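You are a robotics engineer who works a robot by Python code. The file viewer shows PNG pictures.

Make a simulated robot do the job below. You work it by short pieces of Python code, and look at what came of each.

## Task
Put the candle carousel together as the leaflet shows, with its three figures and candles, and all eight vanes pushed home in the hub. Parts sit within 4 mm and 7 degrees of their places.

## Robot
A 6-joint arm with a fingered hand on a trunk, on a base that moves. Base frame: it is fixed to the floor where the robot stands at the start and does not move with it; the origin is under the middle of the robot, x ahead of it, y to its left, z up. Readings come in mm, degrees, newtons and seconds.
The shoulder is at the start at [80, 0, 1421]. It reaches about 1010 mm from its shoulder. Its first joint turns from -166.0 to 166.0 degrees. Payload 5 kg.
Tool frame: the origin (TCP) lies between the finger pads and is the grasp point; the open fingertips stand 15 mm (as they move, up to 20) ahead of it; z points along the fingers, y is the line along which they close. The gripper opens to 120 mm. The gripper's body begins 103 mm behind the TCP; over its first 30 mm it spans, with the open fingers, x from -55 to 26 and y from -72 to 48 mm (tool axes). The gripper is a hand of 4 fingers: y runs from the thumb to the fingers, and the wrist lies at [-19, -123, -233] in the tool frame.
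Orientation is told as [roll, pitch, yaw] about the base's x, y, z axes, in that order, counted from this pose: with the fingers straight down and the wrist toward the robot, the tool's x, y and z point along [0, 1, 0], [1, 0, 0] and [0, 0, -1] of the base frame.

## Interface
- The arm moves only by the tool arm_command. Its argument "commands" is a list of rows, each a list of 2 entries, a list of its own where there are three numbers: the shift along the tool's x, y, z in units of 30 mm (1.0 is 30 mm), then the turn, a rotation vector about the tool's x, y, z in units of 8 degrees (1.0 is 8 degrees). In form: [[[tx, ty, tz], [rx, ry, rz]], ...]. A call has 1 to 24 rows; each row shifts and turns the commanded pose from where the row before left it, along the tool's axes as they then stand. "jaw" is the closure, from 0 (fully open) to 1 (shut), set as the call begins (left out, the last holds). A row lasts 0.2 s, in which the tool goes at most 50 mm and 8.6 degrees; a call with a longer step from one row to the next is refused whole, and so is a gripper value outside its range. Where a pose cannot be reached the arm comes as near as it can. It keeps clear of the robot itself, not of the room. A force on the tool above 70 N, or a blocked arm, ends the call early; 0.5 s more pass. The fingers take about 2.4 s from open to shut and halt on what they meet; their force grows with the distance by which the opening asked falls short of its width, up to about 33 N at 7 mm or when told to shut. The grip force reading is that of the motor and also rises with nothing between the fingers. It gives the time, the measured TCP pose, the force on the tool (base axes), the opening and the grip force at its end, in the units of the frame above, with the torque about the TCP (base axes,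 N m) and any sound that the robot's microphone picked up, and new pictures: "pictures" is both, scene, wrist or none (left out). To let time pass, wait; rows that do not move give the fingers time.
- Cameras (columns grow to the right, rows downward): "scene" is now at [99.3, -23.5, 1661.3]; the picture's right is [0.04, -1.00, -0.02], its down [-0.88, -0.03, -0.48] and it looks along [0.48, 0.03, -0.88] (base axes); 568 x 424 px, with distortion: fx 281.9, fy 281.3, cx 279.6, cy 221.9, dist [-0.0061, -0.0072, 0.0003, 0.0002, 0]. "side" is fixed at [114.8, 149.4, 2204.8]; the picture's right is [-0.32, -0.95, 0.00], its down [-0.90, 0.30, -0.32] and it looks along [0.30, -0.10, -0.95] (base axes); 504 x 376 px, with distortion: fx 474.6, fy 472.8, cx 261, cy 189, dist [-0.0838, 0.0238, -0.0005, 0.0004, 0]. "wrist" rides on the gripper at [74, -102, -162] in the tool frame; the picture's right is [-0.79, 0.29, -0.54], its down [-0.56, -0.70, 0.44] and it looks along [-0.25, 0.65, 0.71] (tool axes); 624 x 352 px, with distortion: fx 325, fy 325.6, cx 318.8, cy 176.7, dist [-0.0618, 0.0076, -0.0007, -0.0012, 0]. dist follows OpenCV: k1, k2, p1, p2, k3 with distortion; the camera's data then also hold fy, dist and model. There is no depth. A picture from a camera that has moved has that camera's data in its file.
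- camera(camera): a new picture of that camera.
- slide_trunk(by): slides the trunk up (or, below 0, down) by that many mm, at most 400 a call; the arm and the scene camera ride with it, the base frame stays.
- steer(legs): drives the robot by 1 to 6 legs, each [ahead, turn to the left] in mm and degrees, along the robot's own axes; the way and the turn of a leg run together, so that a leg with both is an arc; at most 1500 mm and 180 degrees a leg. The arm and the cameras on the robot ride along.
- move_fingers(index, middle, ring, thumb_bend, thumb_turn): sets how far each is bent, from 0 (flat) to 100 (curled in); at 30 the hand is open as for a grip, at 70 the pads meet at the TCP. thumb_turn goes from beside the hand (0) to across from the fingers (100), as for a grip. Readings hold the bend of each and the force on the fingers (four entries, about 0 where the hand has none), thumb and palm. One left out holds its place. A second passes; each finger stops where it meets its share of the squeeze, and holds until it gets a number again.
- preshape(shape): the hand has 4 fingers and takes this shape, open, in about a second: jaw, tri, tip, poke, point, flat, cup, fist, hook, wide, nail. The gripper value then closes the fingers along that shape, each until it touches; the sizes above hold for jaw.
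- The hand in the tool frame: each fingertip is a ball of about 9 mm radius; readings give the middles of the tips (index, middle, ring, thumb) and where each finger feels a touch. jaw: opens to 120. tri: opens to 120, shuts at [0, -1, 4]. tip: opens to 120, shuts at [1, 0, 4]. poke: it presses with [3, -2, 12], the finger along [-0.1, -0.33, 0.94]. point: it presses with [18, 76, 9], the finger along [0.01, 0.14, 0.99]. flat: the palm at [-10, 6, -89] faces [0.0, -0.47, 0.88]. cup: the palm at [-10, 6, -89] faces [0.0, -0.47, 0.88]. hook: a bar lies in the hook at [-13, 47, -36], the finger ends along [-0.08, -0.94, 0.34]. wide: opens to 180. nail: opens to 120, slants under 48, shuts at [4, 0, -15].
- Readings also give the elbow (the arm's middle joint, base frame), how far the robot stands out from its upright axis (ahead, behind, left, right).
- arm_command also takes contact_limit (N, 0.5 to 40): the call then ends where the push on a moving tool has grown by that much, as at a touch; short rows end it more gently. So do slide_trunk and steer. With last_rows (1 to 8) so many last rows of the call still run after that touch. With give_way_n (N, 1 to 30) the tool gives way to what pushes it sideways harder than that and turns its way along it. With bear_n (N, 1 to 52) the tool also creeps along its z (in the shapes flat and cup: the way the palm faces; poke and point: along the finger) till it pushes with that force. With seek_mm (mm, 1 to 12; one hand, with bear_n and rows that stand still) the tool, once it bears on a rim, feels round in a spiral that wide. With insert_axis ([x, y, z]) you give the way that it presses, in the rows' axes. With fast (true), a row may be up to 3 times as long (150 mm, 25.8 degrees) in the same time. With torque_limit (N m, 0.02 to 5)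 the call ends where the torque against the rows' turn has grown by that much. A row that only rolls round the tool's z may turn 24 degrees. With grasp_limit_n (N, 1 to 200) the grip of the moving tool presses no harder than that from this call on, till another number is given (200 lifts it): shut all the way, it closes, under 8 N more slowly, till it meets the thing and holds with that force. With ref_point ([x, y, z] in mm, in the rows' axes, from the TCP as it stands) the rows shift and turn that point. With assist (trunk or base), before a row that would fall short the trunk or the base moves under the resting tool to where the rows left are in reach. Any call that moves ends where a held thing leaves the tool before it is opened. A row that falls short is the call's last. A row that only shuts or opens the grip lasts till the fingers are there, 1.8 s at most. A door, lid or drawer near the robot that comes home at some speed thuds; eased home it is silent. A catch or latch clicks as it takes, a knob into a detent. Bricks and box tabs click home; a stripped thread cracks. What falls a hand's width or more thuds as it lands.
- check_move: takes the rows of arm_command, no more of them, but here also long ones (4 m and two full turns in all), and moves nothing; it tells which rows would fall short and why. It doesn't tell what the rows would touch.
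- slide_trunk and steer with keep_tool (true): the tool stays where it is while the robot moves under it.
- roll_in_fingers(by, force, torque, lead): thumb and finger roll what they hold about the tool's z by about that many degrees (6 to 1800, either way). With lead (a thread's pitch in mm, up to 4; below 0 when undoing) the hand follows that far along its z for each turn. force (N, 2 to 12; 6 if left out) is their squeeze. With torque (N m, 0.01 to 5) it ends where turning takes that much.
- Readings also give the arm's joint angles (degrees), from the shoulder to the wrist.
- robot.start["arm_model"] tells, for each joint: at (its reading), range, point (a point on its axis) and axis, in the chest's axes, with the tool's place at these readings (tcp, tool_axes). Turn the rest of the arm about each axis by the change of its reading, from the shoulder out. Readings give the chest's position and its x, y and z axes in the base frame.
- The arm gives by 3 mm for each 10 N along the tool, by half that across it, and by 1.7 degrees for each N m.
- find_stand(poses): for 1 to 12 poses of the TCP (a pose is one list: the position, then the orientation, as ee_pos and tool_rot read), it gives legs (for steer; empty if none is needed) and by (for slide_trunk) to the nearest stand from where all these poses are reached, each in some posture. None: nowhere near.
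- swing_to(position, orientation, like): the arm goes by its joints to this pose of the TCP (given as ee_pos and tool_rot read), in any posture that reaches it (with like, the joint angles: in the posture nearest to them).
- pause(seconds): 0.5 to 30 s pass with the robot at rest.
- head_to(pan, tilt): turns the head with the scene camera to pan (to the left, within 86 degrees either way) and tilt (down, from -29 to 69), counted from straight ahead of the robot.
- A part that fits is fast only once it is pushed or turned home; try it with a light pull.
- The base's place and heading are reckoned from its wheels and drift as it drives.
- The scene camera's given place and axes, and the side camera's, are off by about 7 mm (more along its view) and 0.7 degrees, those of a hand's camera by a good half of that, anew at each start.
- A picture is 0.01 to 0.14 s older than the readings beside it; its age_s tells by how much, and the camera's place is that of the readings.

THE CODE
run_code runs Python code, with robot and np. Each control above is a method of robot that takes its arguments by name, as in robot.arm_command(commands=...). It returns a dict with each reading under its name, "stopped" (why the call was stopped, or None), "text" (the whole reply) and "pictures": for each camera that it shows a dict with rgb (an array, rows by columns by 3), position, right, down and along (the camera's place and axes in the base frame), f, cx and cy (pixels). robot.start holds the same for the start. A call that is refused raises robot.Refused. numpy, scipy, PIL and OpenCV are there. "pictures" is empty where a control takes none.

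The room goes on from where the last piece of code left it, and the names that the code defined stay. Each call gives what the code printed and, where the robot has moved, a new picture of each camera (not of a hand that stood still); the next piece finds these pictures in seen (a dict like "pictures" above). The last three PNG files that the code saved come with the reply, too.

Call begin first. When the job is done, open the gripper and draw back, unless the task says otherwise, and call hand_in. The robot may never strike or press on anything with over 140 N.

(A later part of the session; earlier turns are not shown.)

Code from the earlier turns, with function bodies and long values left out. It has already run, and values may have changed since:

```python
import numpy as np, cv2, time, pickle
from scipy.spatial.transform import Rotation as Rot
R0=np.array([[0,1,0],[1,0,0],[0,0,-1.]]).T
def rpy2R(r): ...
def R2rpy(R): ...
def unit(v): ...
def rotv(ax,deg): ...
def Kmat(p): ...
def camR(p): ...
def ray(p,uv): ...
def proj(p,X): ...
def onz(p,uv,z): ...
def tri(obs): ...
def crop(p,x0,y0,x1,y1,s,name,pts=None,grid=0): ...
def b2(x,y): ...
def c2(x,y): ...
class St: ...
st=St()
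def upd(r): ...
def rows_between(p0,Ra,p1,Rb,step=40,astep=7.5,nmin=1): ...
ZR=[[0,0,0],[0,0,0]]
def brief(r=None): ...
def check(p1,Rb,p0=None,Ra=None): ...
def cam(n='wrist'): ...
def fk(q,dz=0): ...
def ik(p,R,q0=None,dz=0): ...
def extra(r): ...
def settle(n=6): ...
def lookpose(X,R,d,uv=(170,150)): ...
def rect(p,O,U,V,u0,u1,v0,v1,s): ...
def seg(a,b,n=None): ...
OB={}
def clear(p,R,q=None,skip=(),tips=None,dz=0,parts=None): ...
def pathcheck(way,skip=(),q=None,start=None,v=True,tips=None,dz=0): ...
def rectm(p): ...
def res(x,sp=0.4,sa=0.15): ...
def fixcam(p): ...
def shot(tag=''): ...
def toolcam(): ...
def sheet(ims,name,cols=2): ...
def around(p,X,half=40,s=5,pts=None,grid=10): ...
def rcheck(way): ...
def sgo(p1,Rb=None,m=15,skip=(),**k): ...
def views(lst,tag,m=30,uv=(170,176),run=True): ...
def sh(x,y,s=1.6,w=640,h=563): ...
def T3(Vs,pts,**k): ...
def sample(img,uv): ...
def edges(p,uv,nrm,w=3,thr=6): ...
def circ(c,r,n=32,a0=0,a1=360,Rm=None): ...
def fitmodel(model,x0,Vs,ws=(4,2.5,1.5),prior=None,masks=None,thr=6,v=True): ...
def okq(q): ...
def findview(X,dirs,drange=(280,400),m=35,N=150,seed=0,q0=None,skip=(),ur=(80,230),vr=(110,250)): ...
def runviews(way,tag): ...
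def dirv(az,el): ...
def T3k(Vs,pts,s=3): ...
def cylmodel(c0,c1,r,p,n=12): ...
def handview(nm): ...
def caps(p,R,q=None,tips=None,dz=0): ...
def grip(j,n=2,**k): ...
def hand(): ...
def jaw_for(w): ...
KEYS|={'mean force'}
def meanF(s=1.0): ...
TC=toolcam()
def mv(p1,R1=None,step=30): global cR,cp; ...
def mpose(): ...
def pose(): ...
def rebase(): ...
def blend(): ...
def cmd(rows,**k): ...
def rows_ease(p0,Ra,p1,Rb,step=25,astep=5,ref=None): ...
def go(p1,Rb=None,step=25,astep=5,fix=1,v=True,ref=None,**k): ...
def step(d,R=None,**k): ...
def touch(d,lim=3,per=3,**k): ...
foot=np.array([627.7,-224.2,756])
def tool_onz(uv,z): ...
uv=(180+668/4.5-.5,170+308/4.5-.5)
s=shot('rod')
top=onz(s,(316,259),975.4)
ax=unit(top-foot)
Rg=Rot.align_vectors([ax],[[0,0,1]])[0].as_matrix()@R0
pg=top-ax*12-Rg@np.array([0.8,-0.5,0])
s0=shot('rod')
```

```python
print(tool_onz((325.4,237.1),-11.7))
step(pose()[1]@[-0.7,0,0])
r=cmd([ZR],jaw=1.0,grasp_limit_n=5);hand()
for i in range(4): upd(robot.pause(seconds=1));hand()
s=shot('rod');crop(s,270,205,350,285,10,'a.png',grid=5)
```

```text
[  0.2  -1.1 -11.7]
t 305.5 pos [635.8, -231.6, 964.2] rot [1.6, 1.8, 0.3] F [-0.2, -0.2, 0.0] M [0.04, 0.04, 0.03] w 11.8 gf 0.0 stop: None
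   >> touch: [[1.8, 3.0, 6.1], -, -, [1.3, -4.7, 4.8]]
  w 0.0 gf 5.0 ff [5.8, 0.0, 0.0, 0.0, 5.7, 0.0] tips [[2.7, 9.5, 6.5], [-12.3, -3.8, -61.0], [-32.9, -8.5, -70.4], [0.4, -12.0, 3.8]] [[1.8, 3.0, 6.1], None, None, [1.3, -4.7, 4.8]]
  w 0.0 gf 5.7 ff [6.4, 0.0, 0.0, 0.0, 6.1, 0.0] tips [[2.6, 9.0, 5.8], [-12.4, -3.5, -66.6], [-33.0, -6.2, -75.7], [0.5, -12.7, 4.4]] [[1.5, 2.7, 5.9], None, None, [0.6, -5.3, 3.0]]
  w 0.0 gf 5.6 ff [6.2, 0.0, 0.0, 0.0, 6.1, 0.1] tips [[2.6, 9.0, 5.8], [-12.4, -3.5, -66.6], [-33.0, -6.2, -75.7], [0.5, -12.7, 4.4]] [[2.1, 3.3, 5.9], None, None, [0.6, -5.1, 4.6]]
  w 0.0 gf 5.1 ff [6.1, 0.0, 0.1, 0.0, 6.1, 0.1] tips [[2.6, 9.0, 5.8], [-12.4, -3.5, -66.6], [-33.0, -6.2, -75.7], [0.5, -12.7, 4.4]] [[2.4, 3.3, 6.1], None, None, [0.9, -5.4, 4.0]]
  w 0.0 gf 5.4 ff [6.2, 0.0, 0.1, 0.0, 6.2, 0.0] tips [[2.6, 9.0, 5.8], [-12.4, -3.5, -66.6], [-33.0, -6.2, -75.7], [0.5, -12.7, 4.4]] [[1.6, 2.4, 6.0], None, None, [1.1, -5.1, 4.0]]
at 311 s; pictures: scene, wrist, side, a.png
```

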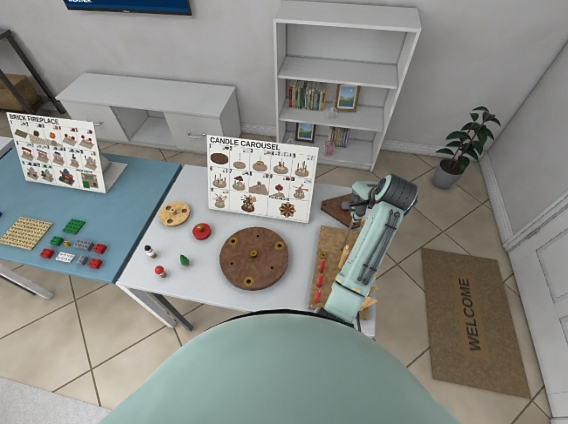

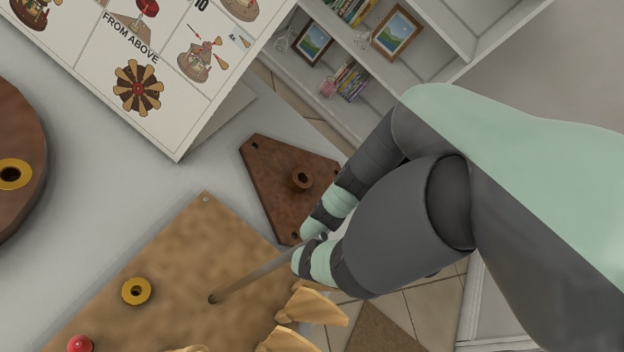

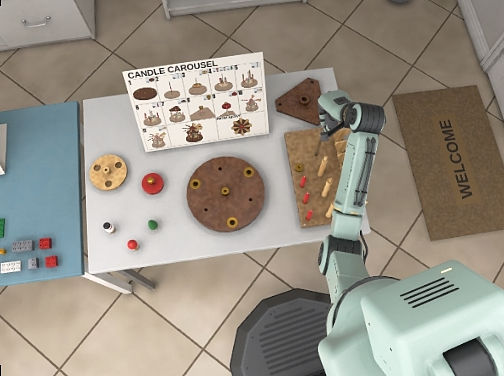

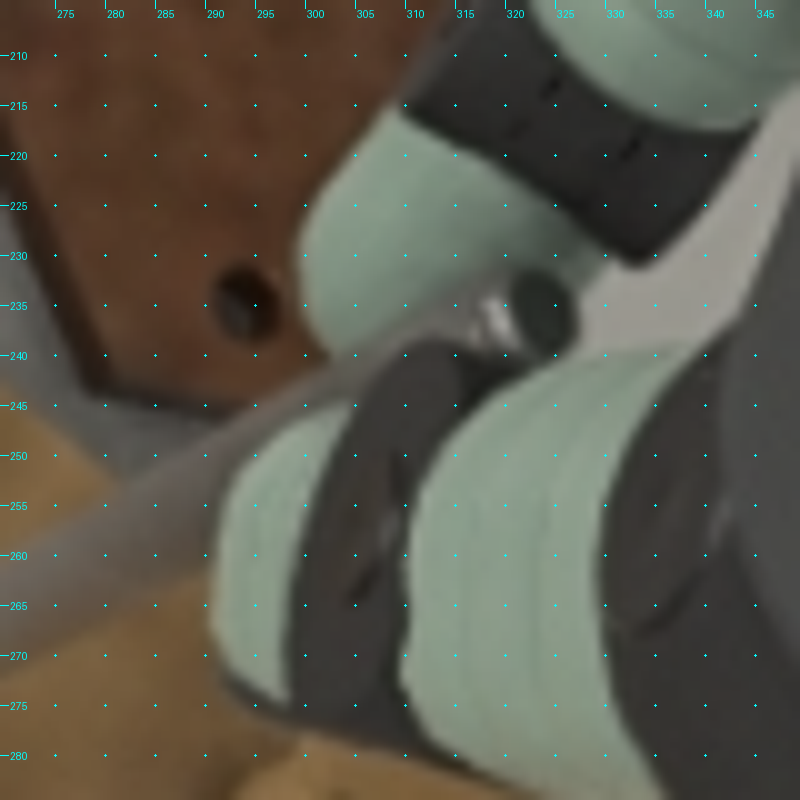

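```python
go([629.0,-225.6,pose()[0][2]],R0,step=3);hand()
zgrab=pose()[0][2]
step([0,0,10],step=3);hand();print(meanF());s1=shot('rod')
step([0,0,40],step=5);hand();print(meanF());s2=shot('rod')
sheet([crop(a,180,210,360,330,5,None,grid=10) for a in (s1,s2)],'a.png')
```

```text
>> touch: [[1.9, 2.6, 6.4], -, -, [1.2, -5.0, 3.6]]
t 313.4 pos [629.4, -226.9, 964.8] rot [0.1, 0.4, -0.4] F [0.0, 0.1, 0.2] M [0.02, 0.0, 0.01] w 0.0 gf 4.7 stop: None
  w 0.0 gf 4.7 ff [6.1, 0.0, 0.1, 0.0, 6.2, 0.0] tips [[2.6, 9.0, 5.8], [-12.4, -3.5, -66.6], [-33.0, -6.2, -75.7], [0.5, -12.7, 4.4]] [[2.4, 2.9, 6.2], None, None, [0.1, -4.6, 3.8]]
   >> touch: [[1.5, 2.9, 5.7], -, -, [0.9, -4.7, 4.8]]
t 315.8 pos [629.0, -225.6, 973.5] rot [0.1, 0.4, -0.4] F [0.6, -0.1, -0.7] M [-0.01, -0.02, -0.04] w 0.0 gf 4.8 stop: None
  w 0.0 gf 4.8 ff [5.9, 0.0, 0.0, 0.0, 5.9, 0.0] tips [[2.6, 9.0, 5.8], [-12.4, -3.5, -66.6], [-33.0, -6.2, -75.7], [0.5, -12.7, 4.4]] [[1.1, 3.5, 6.2], None, None, [0.7, -5.3, 3.8]]
[-0.  -0.2 -0.8]
   >> touch: [[2.4, 3.5, 4.4], -, -, [2.3, -3.9, 3.7]]
   >> touch: [[2.5, 2.8, 3.9], -, -, [2.0, -3.9, 3.5]]
t 321.1 pos [627.5, -224.8, 1013.6] rot [0.1, 0.4, -0.4] F [-0.5, 0.2, -1.0] M [-0.01, -0.01, -0.02] w 0.0 gf 4.7 stop: None
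  w 0.0 gf 4.7 ff [6.4, 0.0, 0.1, 0.1, 6.4, 0.1] tips [[2.1, 9.7, 6.1], [-12.4, -3.5, -66.6], [-33.0, -6.2, -75.7], [-0.2, -12.5, 4.0]] [[2.0, 2.8, 4.6], None, None, [2.5, -3.1, 4.6]]
[ 0.  -0.3 -0.7]
at 322 s; pictures: scene, wrist, side, a.png
```

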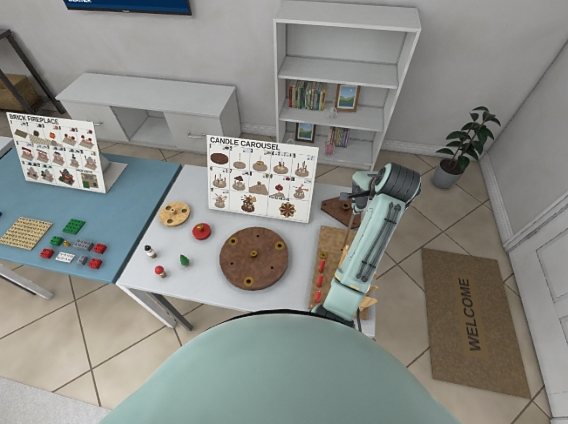

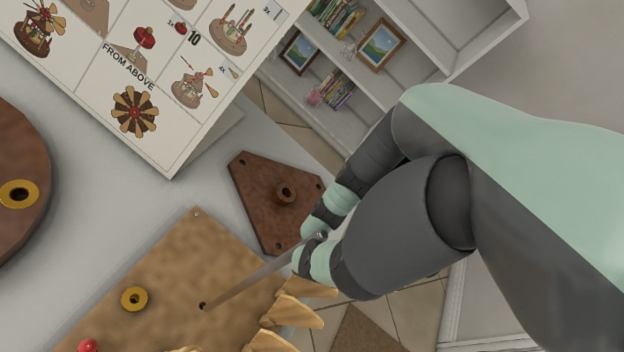

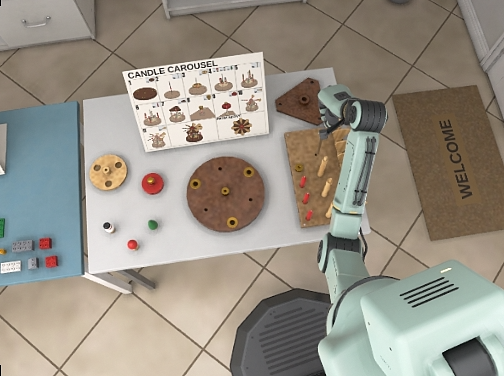

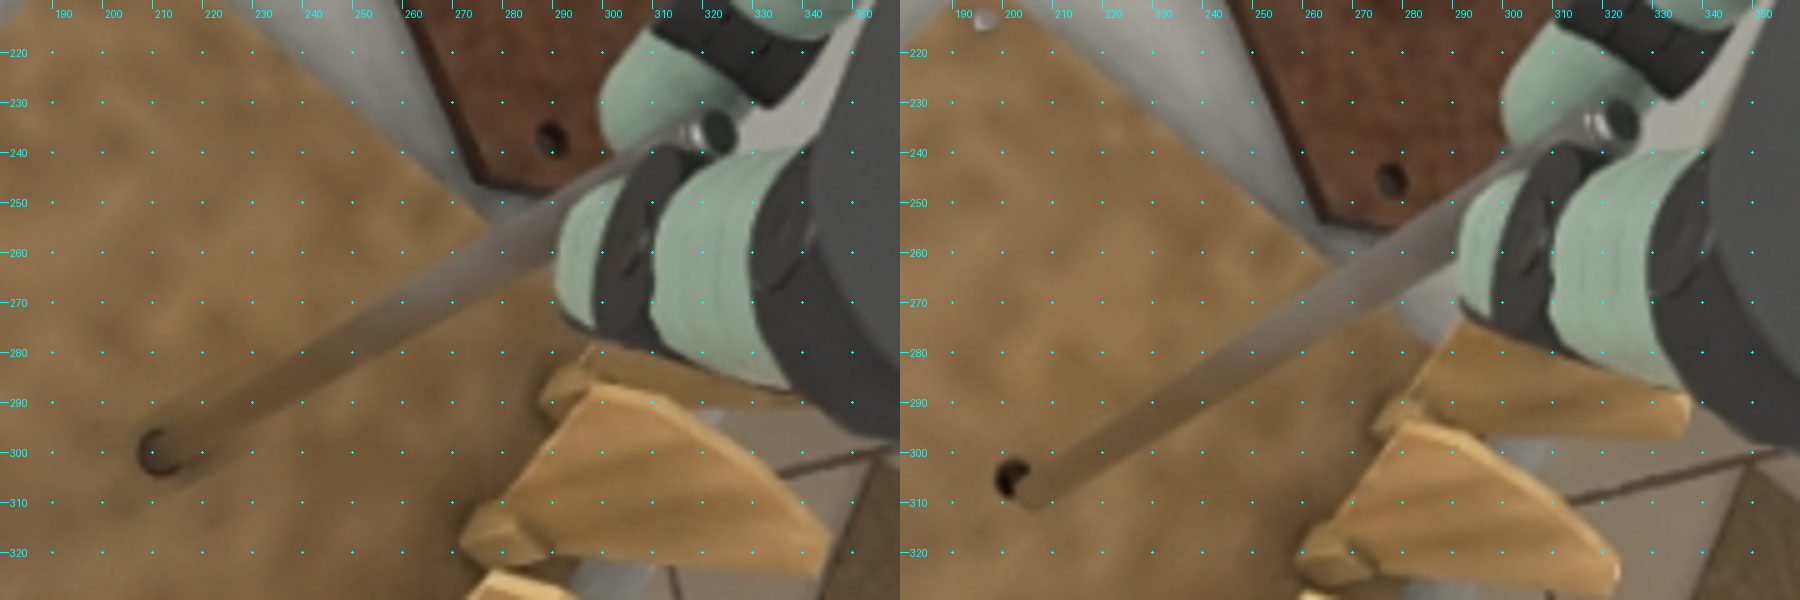

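```python
KEYS|={'touch'}
del OB['rod']
step([0,0,15],step=8,fix=0)
go([597,97,1028],step=14);hand();print(meanF(2))
s=shot('rod');sc=cam('scene');sd=cam('side')
crop(s,180,210,360,340,7,'a.png',grid=10)
sheet([around(sc,[596,99,880],55,8),around(sd,[596,99,880],55,8)],'b.png')
```

```text
t 323.8 pos [627.6, -225.5, 1027.3] rot [0.1, 0.4, -0.4] F [-0.2, 0.9, -0.6] M [0.03, 0.02, 0.02] w 0.0 gf 5.2 stop: None
t 333.1 pos [596.1, 95.5, 1028.7] rot [0.1, -0.1, -0.2] F [0.5, 0.0, 0.0] M [-0.03, 0.0, 0.01] w 0.0 gf 5.2 stop: None
  w 0.0 gf 5.2 ff [5.9, 0.0, 0.0, 0.1, 5.9, 0.0] tips [[2.1, 9.7, 6.1], [-12.4, -3.5, -66.6], [-33.0, -6.2, -75.7], [-0.2, -12.5, 4.0]] [[2.1, 3.1, 6.1], None, None, [0.8, -4.4, 3.8]]
[-0.1  0.  -0.8]
at 335 s; pictures: scene, wrist, side, a.png, b.png
```

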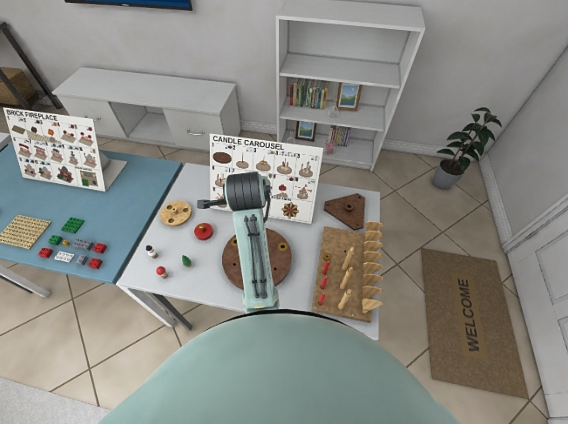

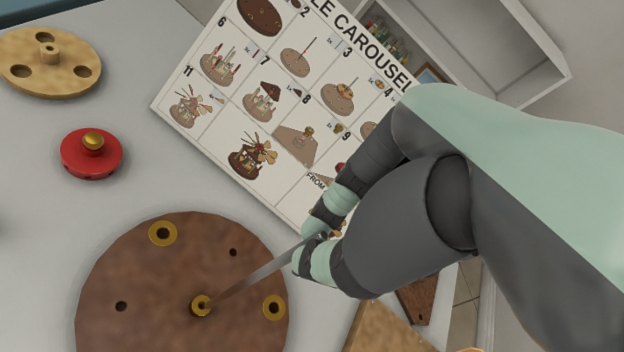

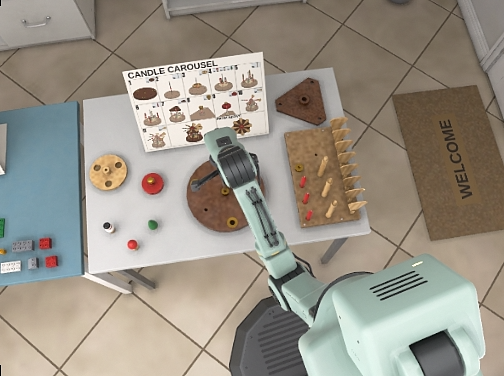

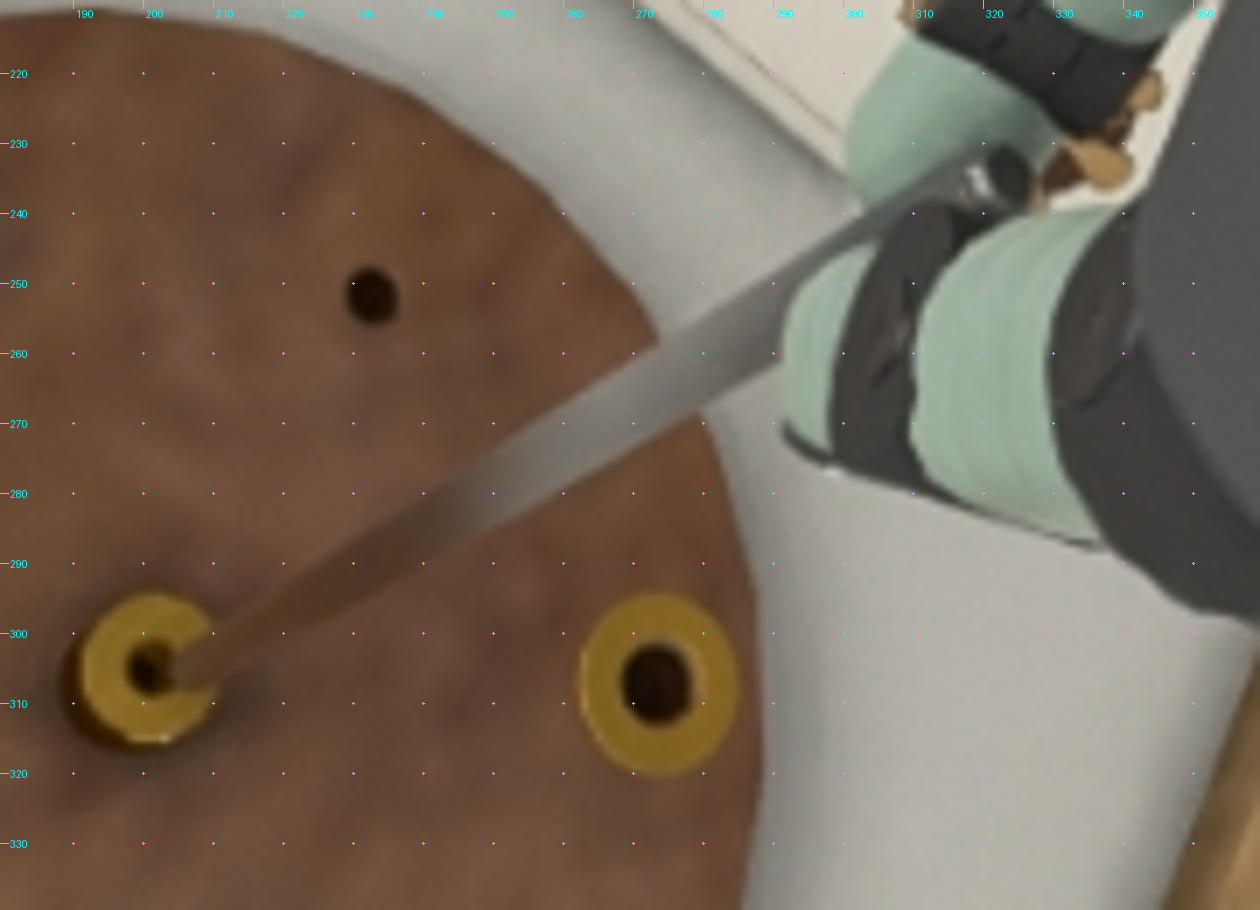

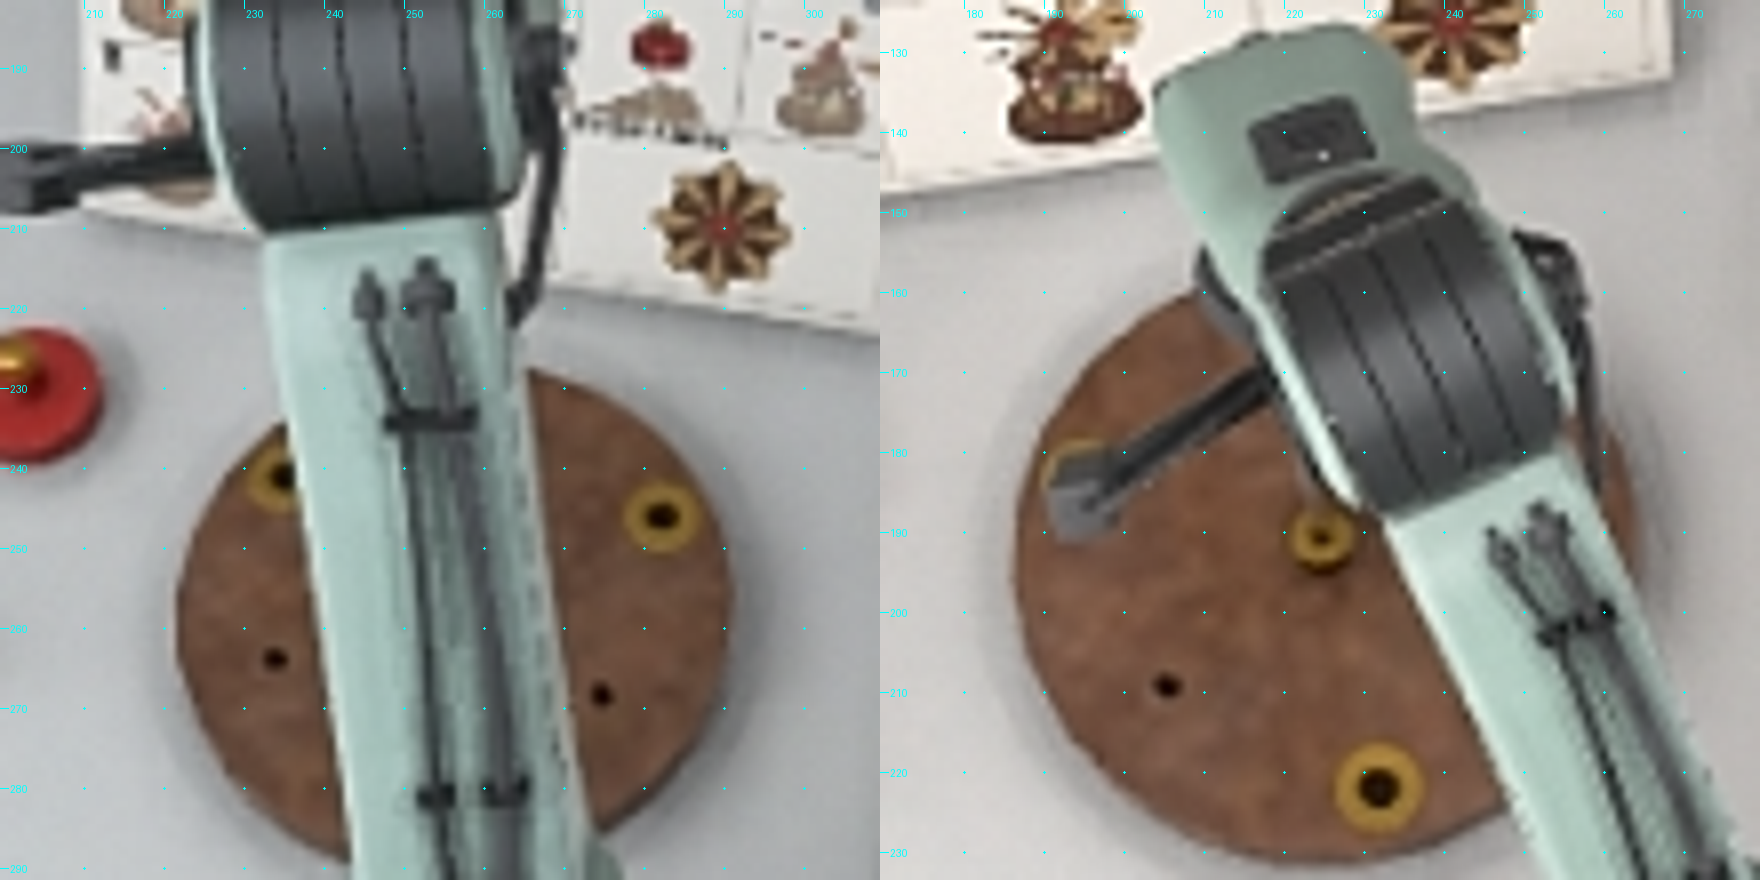

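```python
tipT=tool_onz((206.5,304.9),218);print(tipT, s['tp']+s['tR']@tipT, onz(s,(201.2,305.0),781))
step([0,0,-20],step=4);meanF(2)
s=shot('rod');crop(s,185,280,235,320,20,'a.png',grid=5)
```

```text
[  2.9  -6.  218. ] [591.   99.  810.7] [595.8  99.1 781. ]
t 339.7 pos [596.8, 96.8, 1010.0] rot [0.1, -0.1, -0.2] F [-0.4, -0.1, -1.6] M [0.02, -0.05, -0.01] w 0.0 gf 5.1 stop: None
at 342 s; pictures: scene, wrist, side, a.png
```

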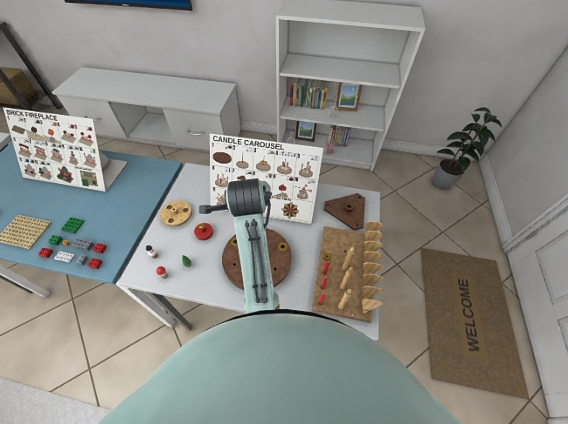

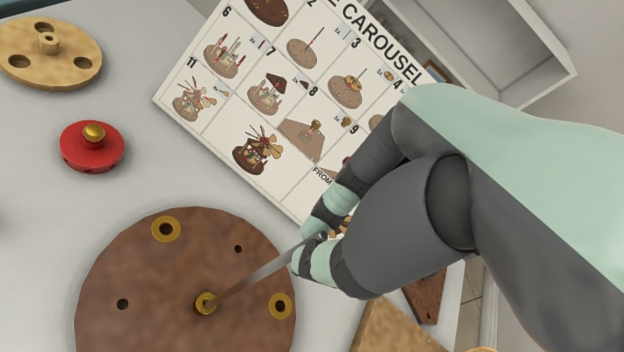

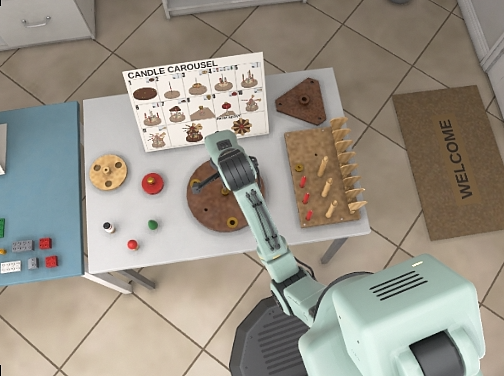

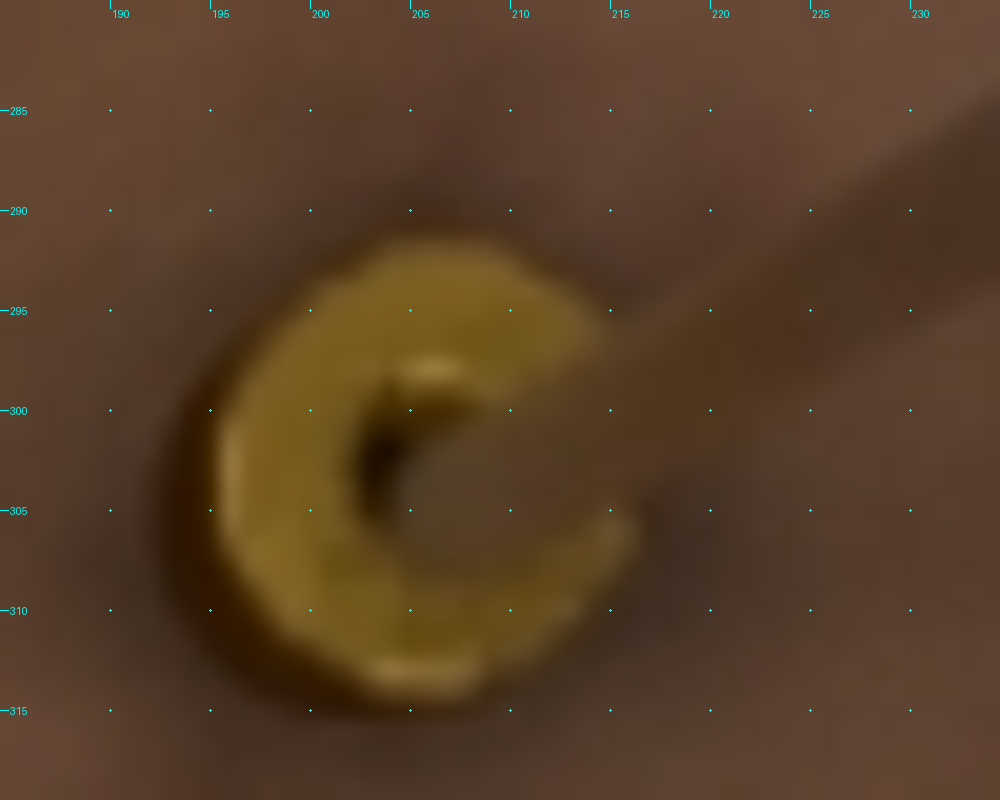

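```python
tipT=tool_onz((207.5,304.3),218);tw=s['tp']+s['tR']@tipT;h=onz(s,(206.0,302.6),781);print(tipT,tw,h)
step([h[0]-tw[0],h[1]-tw[1],-6],step=3);meanF(2)
s=shot('rod');crop(s,185,280,235,320,20,'a.png',grid=5)
```

```text
[  2.2  -5.  218. ] [592.1  98.6 792. ] [595.9  98.9 781. ]
t 344.0 pos [600.3, 96.7, 1003.2] rot [0.1, -0.1, -0.2] F [-0.8, -0.5, -1.1] M [-0.05, -0.01, -0.02] w 0.0 gf 5.1 stop: None
at 346 s; pictures: scene, wrist, side, a.png
```

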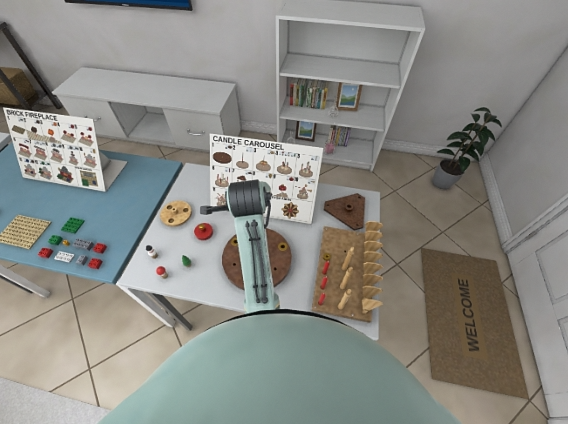

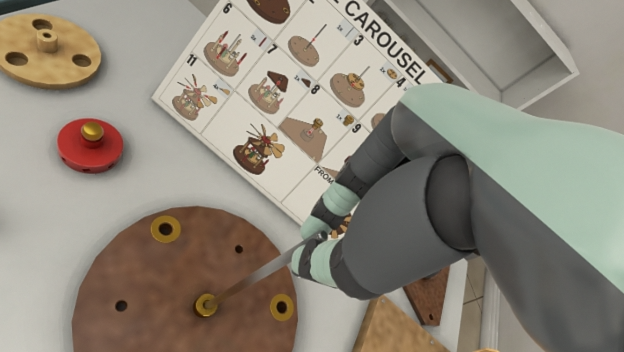

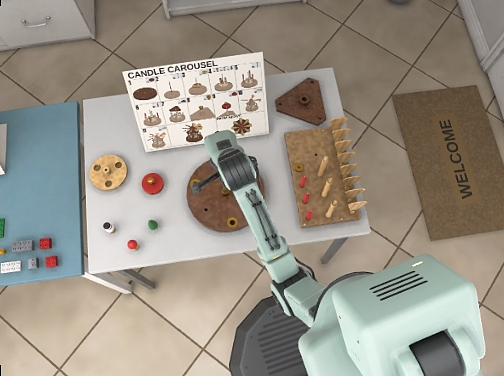

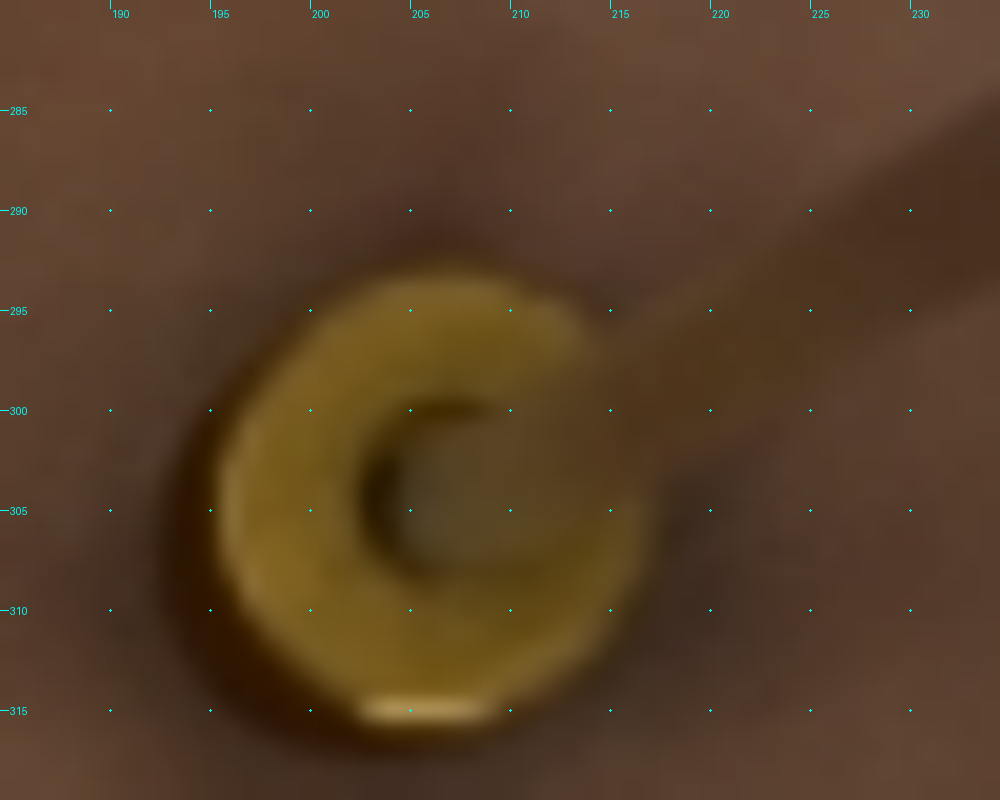

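```python
touch([0,0,-14],lim=2,per=1.2);hand()
s=shot('rod');crop(s,185,280,235,320,20,'a.png',grid=5)
```

```text
t 348.9 pos [602.0, 95.8, 989.3] rot [0.1, -0.1, -0.2] F [0.2, 1.1, -0.6] M [0.0, -0.02, 0.01] w 0.0 gf 5.1 stop: None
   moved [ -0.6   0.1 -13.4] meanF [-0.  -0.1 -0.5]
  w 0.0 gf 5.0 ff [5.9, 0.1, 0.0, 0.0, 5.9, 0.0] tips [[2.1, 9.7, 6.1], [-12.4, -3.5, -66.6], [-33.0, -6.2, -75.7], [-0.2, -12.5, 4.0]] [[1.6, 2.6, 5.7], None, None, [0.7, -4.7, 4.1]]
at 350 s; pictures: scene, wrist, side, a.png
```

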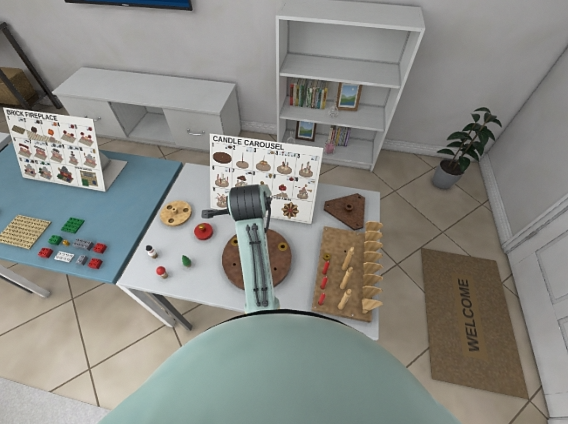

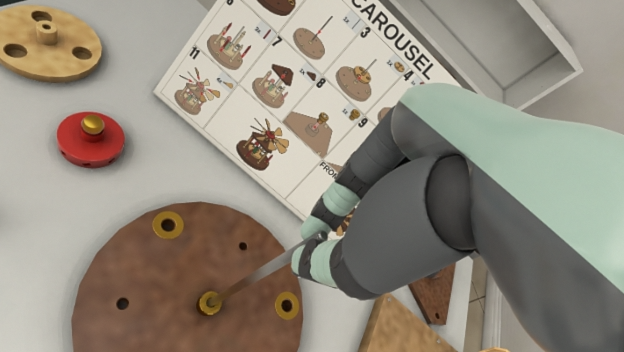

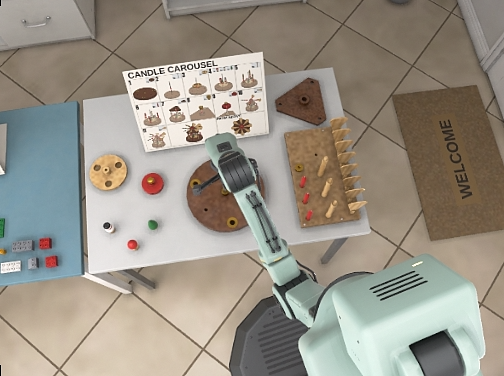

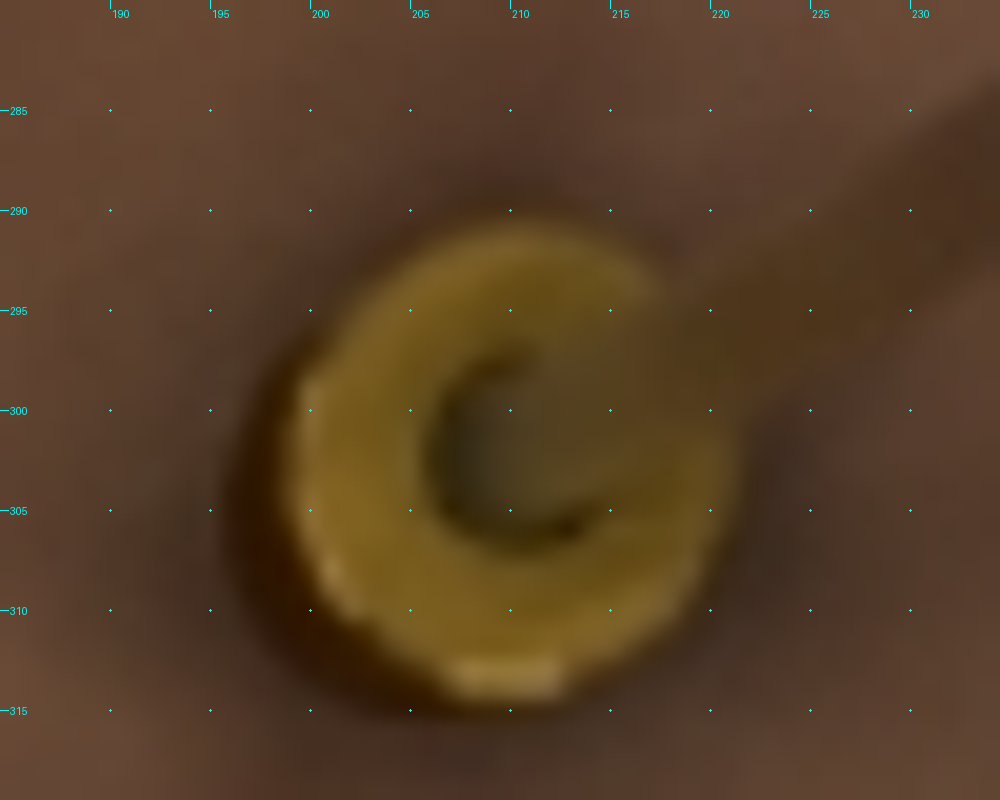

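```python
go([597.3,97.7,pose()[0][2]],step=2)
touch([0,0,-32],lim=2.5,per=1.4);hand()
s=shot('rod');crop(s,185,210,345,330,7,'a.png',grid=10)
```

```text
t 351.7 pos [597.5, 98.6, 988.5] rot [0.1, -0.1, -0.2] F [0.4, 1.2, -1.1] M [-0.01, 0.02, -0.02] w 0.0 gf 5.3 stop: None
   >> stopped in row 17: the force on the tool changed by as much as was asked; the commanded pose now lies on the row's line, as far along as the tool got
t 355.7 pos [595.3, 97.5, 969.7] rot [0.1, -0.1, -0.2] F [0.0, -0.2, -0.1] M [-0.01, -0.05, -0.02] w 0.0 gf 4.7 stop: stopped in row 17: the force on the tool changed by as much as was asked; the commanded pose now lies on the row's line, as far along as the tool got
   moved [ -1.9  -0.4 -18.8] meanF [-0.1  0.1 -0.7]
  w 0.0 gf 5.0 ff [5.7, 0.0, 0.0, 0.0, 5.5, 0.1] tips [[2.1, 9.7, 6.1], [-12.4, -3.5, -66.6], [-33.0, -6.2, -75.7], [-0.2, -12.5, 4.0]] [[2.4, 4.5, 6.3], None, None, [0.8, -3.7, 4.3]]
at 357 s; pictures: scene, wrist, side, a.png
```

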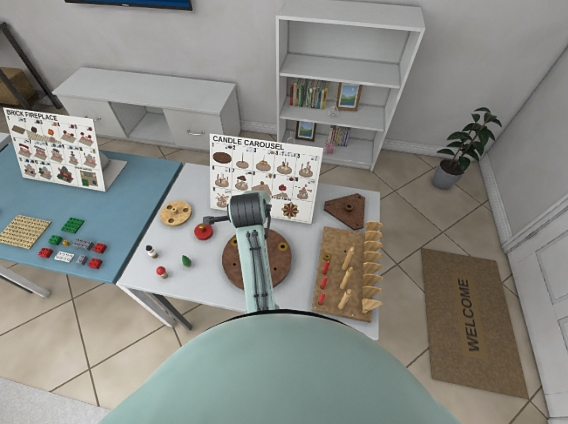

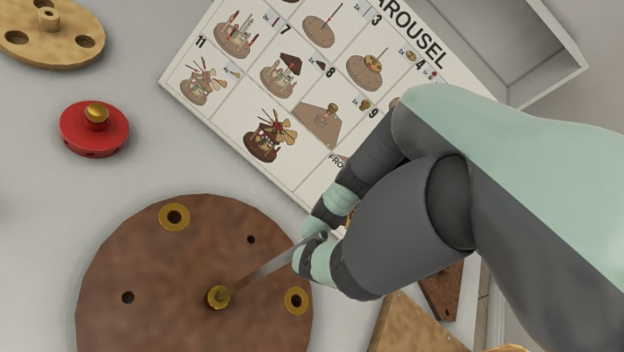

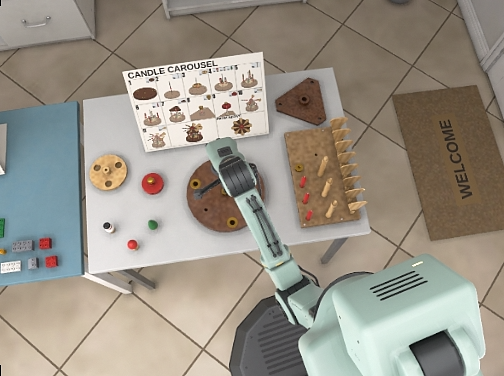

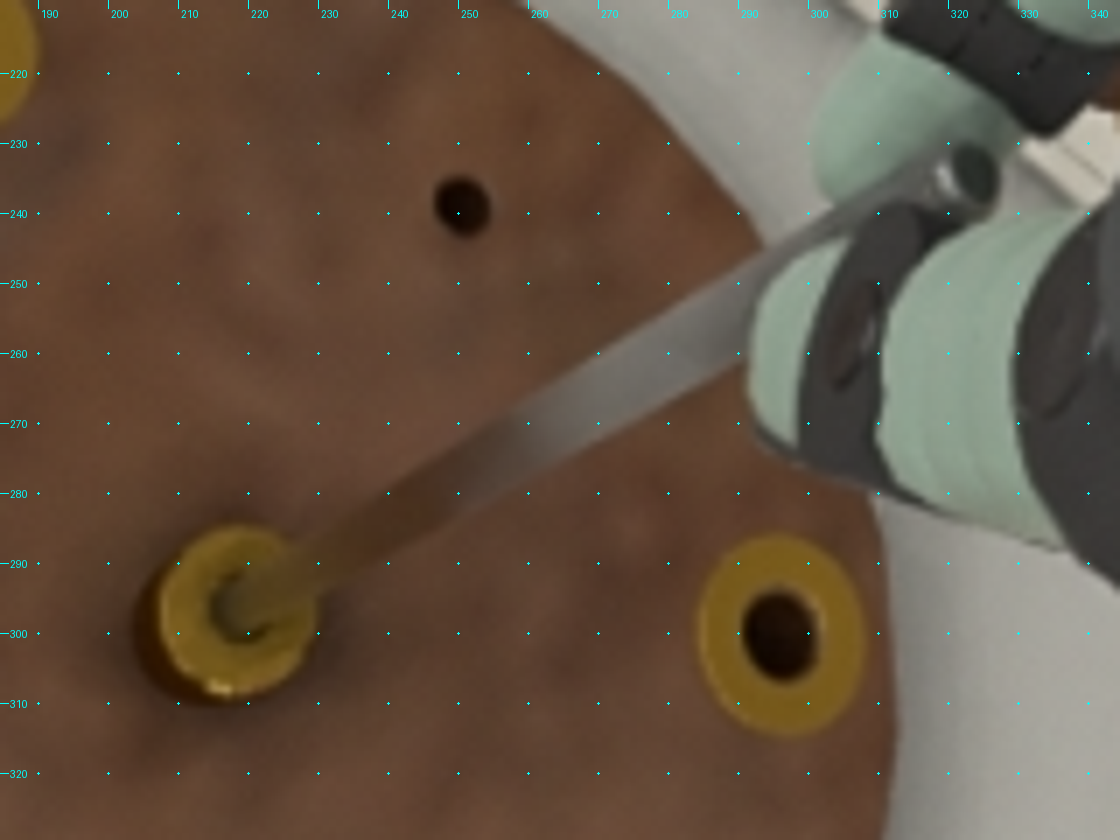

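```python
def probe(d,n,fmax=6,axis=None):
    d=np.array(d,float);u=unit(d)
    for i in range(n):
        p,R=pose();cmd(rows_between(p,R,p+d,R)+[ZR]);f=meanF(0.8)
        t=np.array(st.r['fingertips'])
        print(i,'cmd',pose()[0],'meas',mpose()[0],'F',f,'tips',t[0],t[3],st.r['finger forces'])
        if -f@u>fmax: break
    return f
probe([0,0,-1],6,fmax=4.5)
s=shot('rod');crop(s,185,210,345,330,7,'a.png',grid=10)
```

```text
0 cmd [595.3  97.5 968.7] meas [595.5  97.4 967.6] F [0.  0.1 2.9] tips [2.1 9.7 6.1] [ -0.2 -12.5   4. ] [6.0, 0.1, 0.0, 0.0, 5.8, 0.1]
1 cmd [595.3  97.5 967.7] meas [595.8  97.9 967.1] F [-0.1  0.3  4.2] tips [2.1 9.7 6.1] [ -0.2 -12.5   4. ] [6.1, 0.0, 0.1, 0.0, 5.9, 0.0]
2 cmd [595.3  97.5 966.7] meas [596.2  98.1 966.4] F [ 0.  -0.   3.7] tips [2.9 9.4 6.2] [  0.8 -12.9   3.6] [6.9, 0.0, 0.1, 0.0, 6.7, 0.0]
3 cmd [595.3  97.5 965.7] meas [596.7  99.1 965.1] F [ 0.2 -0.3  4.8] tips [1.5 9.4 6.4] [  0.4 -12.8   3.7] [6.0, 0.0, 0.1, 0.0, 6.1, 0.0]
at 362 s; pictures: scene, wrist, side, a.png
```

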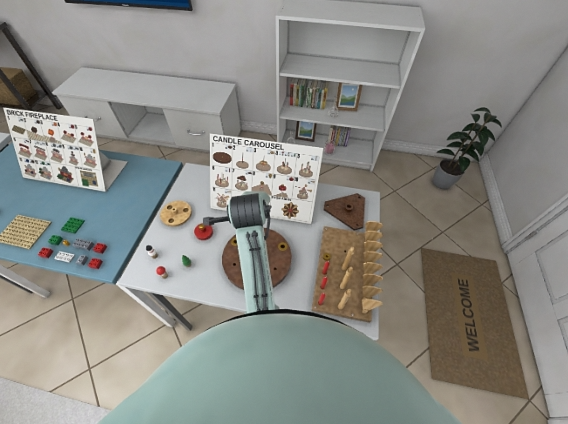

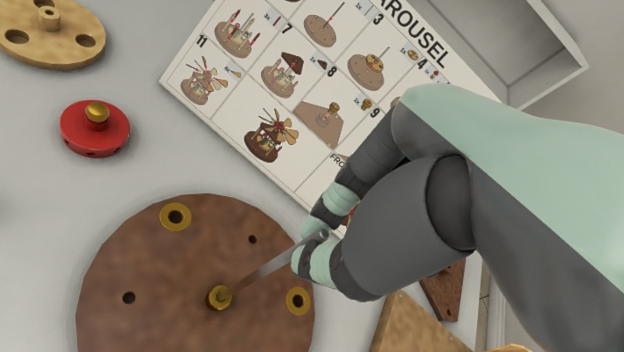

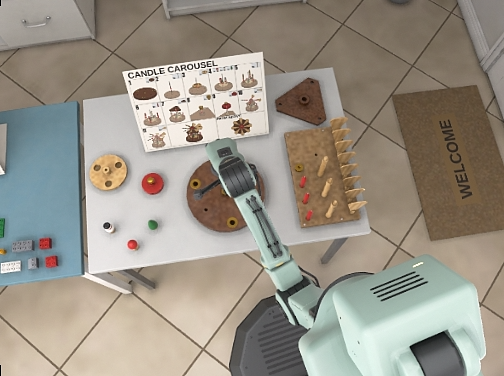

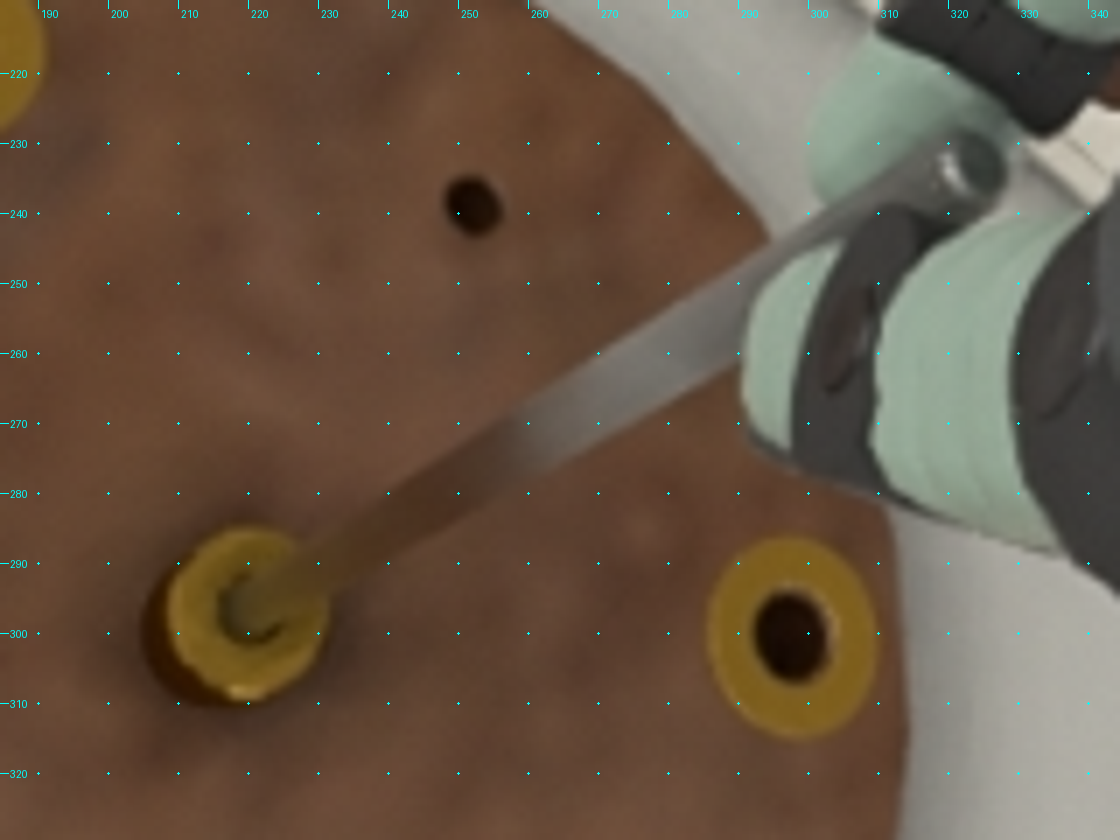

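```python
probe([0,0,1.5],3,fmax=2.5)
touch([0,0,-5],lim=2,per=1)
grip(jaw_for(30),n=3)
step([0,0,45],step=8)
s=shot('rod');crop(s,185,210,345,330,7,'a.png',grid=10,pts=proj(s,np.vstack([circ([596.1,99,980],3,8)[0],circ([596.1,99,781],12,16)[0]])))
```

```text
0 cmd [595.3  97.5 967.2] meas [597.   99.  965.2] F [0.  0.2 1.7] tips [1.5 9.4 6.4] [  0.1 -12.    4. ] [5.6, 0.0, 0.0, 0.0, 5.5, 0.0]
1 cmd [595.3  97.5 968.7] meas [596.3  98.5 966.1] F [ 0.2  0.4 -1. ] tips [1.5 9.4 6.4] [  1.6 -13.8   3.7] [5.1, 0.1, 0.0, 0.0, 5.1, 0.1]
2 cmd [595.3  97.5 970.2] meas [598.2  96.9 968.5] F [ 0.1 -0.2 -0.4] tips [1.5 9.4 6.4] [  0.5 -12.2   3.3] [5.4, 0.0, 0.0, 0.0, 5.1, 0.0]
   >> stopped in row 5: the force on the tool changed by as much as was asked; the commanded pose now lies on the row's line, as far along as the tool got
t 368.0 pos [596.3, 96.7, 965.4] rot [-0.1, 0.0, -0.3] F [-0.1, -0.4, -0.2] M [0.03, -0.02, -0.01] w 0.0 gf 4.8 stop: stopped in row 5: the force on the tool changed by as much as was asked; the commanded pose now lies on the row's line, as far along as the tool got
   moved [ 1.  -0.8 -4.8] meanF [-0.1 -0.1 -0.3]
  w 30.4 gf 0.1 ff [0.0, 0.0, 0.0, 0.0, 0.1, 0.0] tips [[1.1, 24.1, 5.2], [-11.8, -3.8, -56.1], [-33.4, -6.9, -66.0], [0.0, -24.7, 2.7]] 
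t 376.1 pos [598.7, 97.5, 1010.1] rot [-0.1, 0.0, -0.3] F [-0.3, 0.2, -0.1] M [0.01, 0.01, 0.01] w 30.4 gf 0.0 stop: None
at 376 s; pictures: scene, wrist, side, a.png
```

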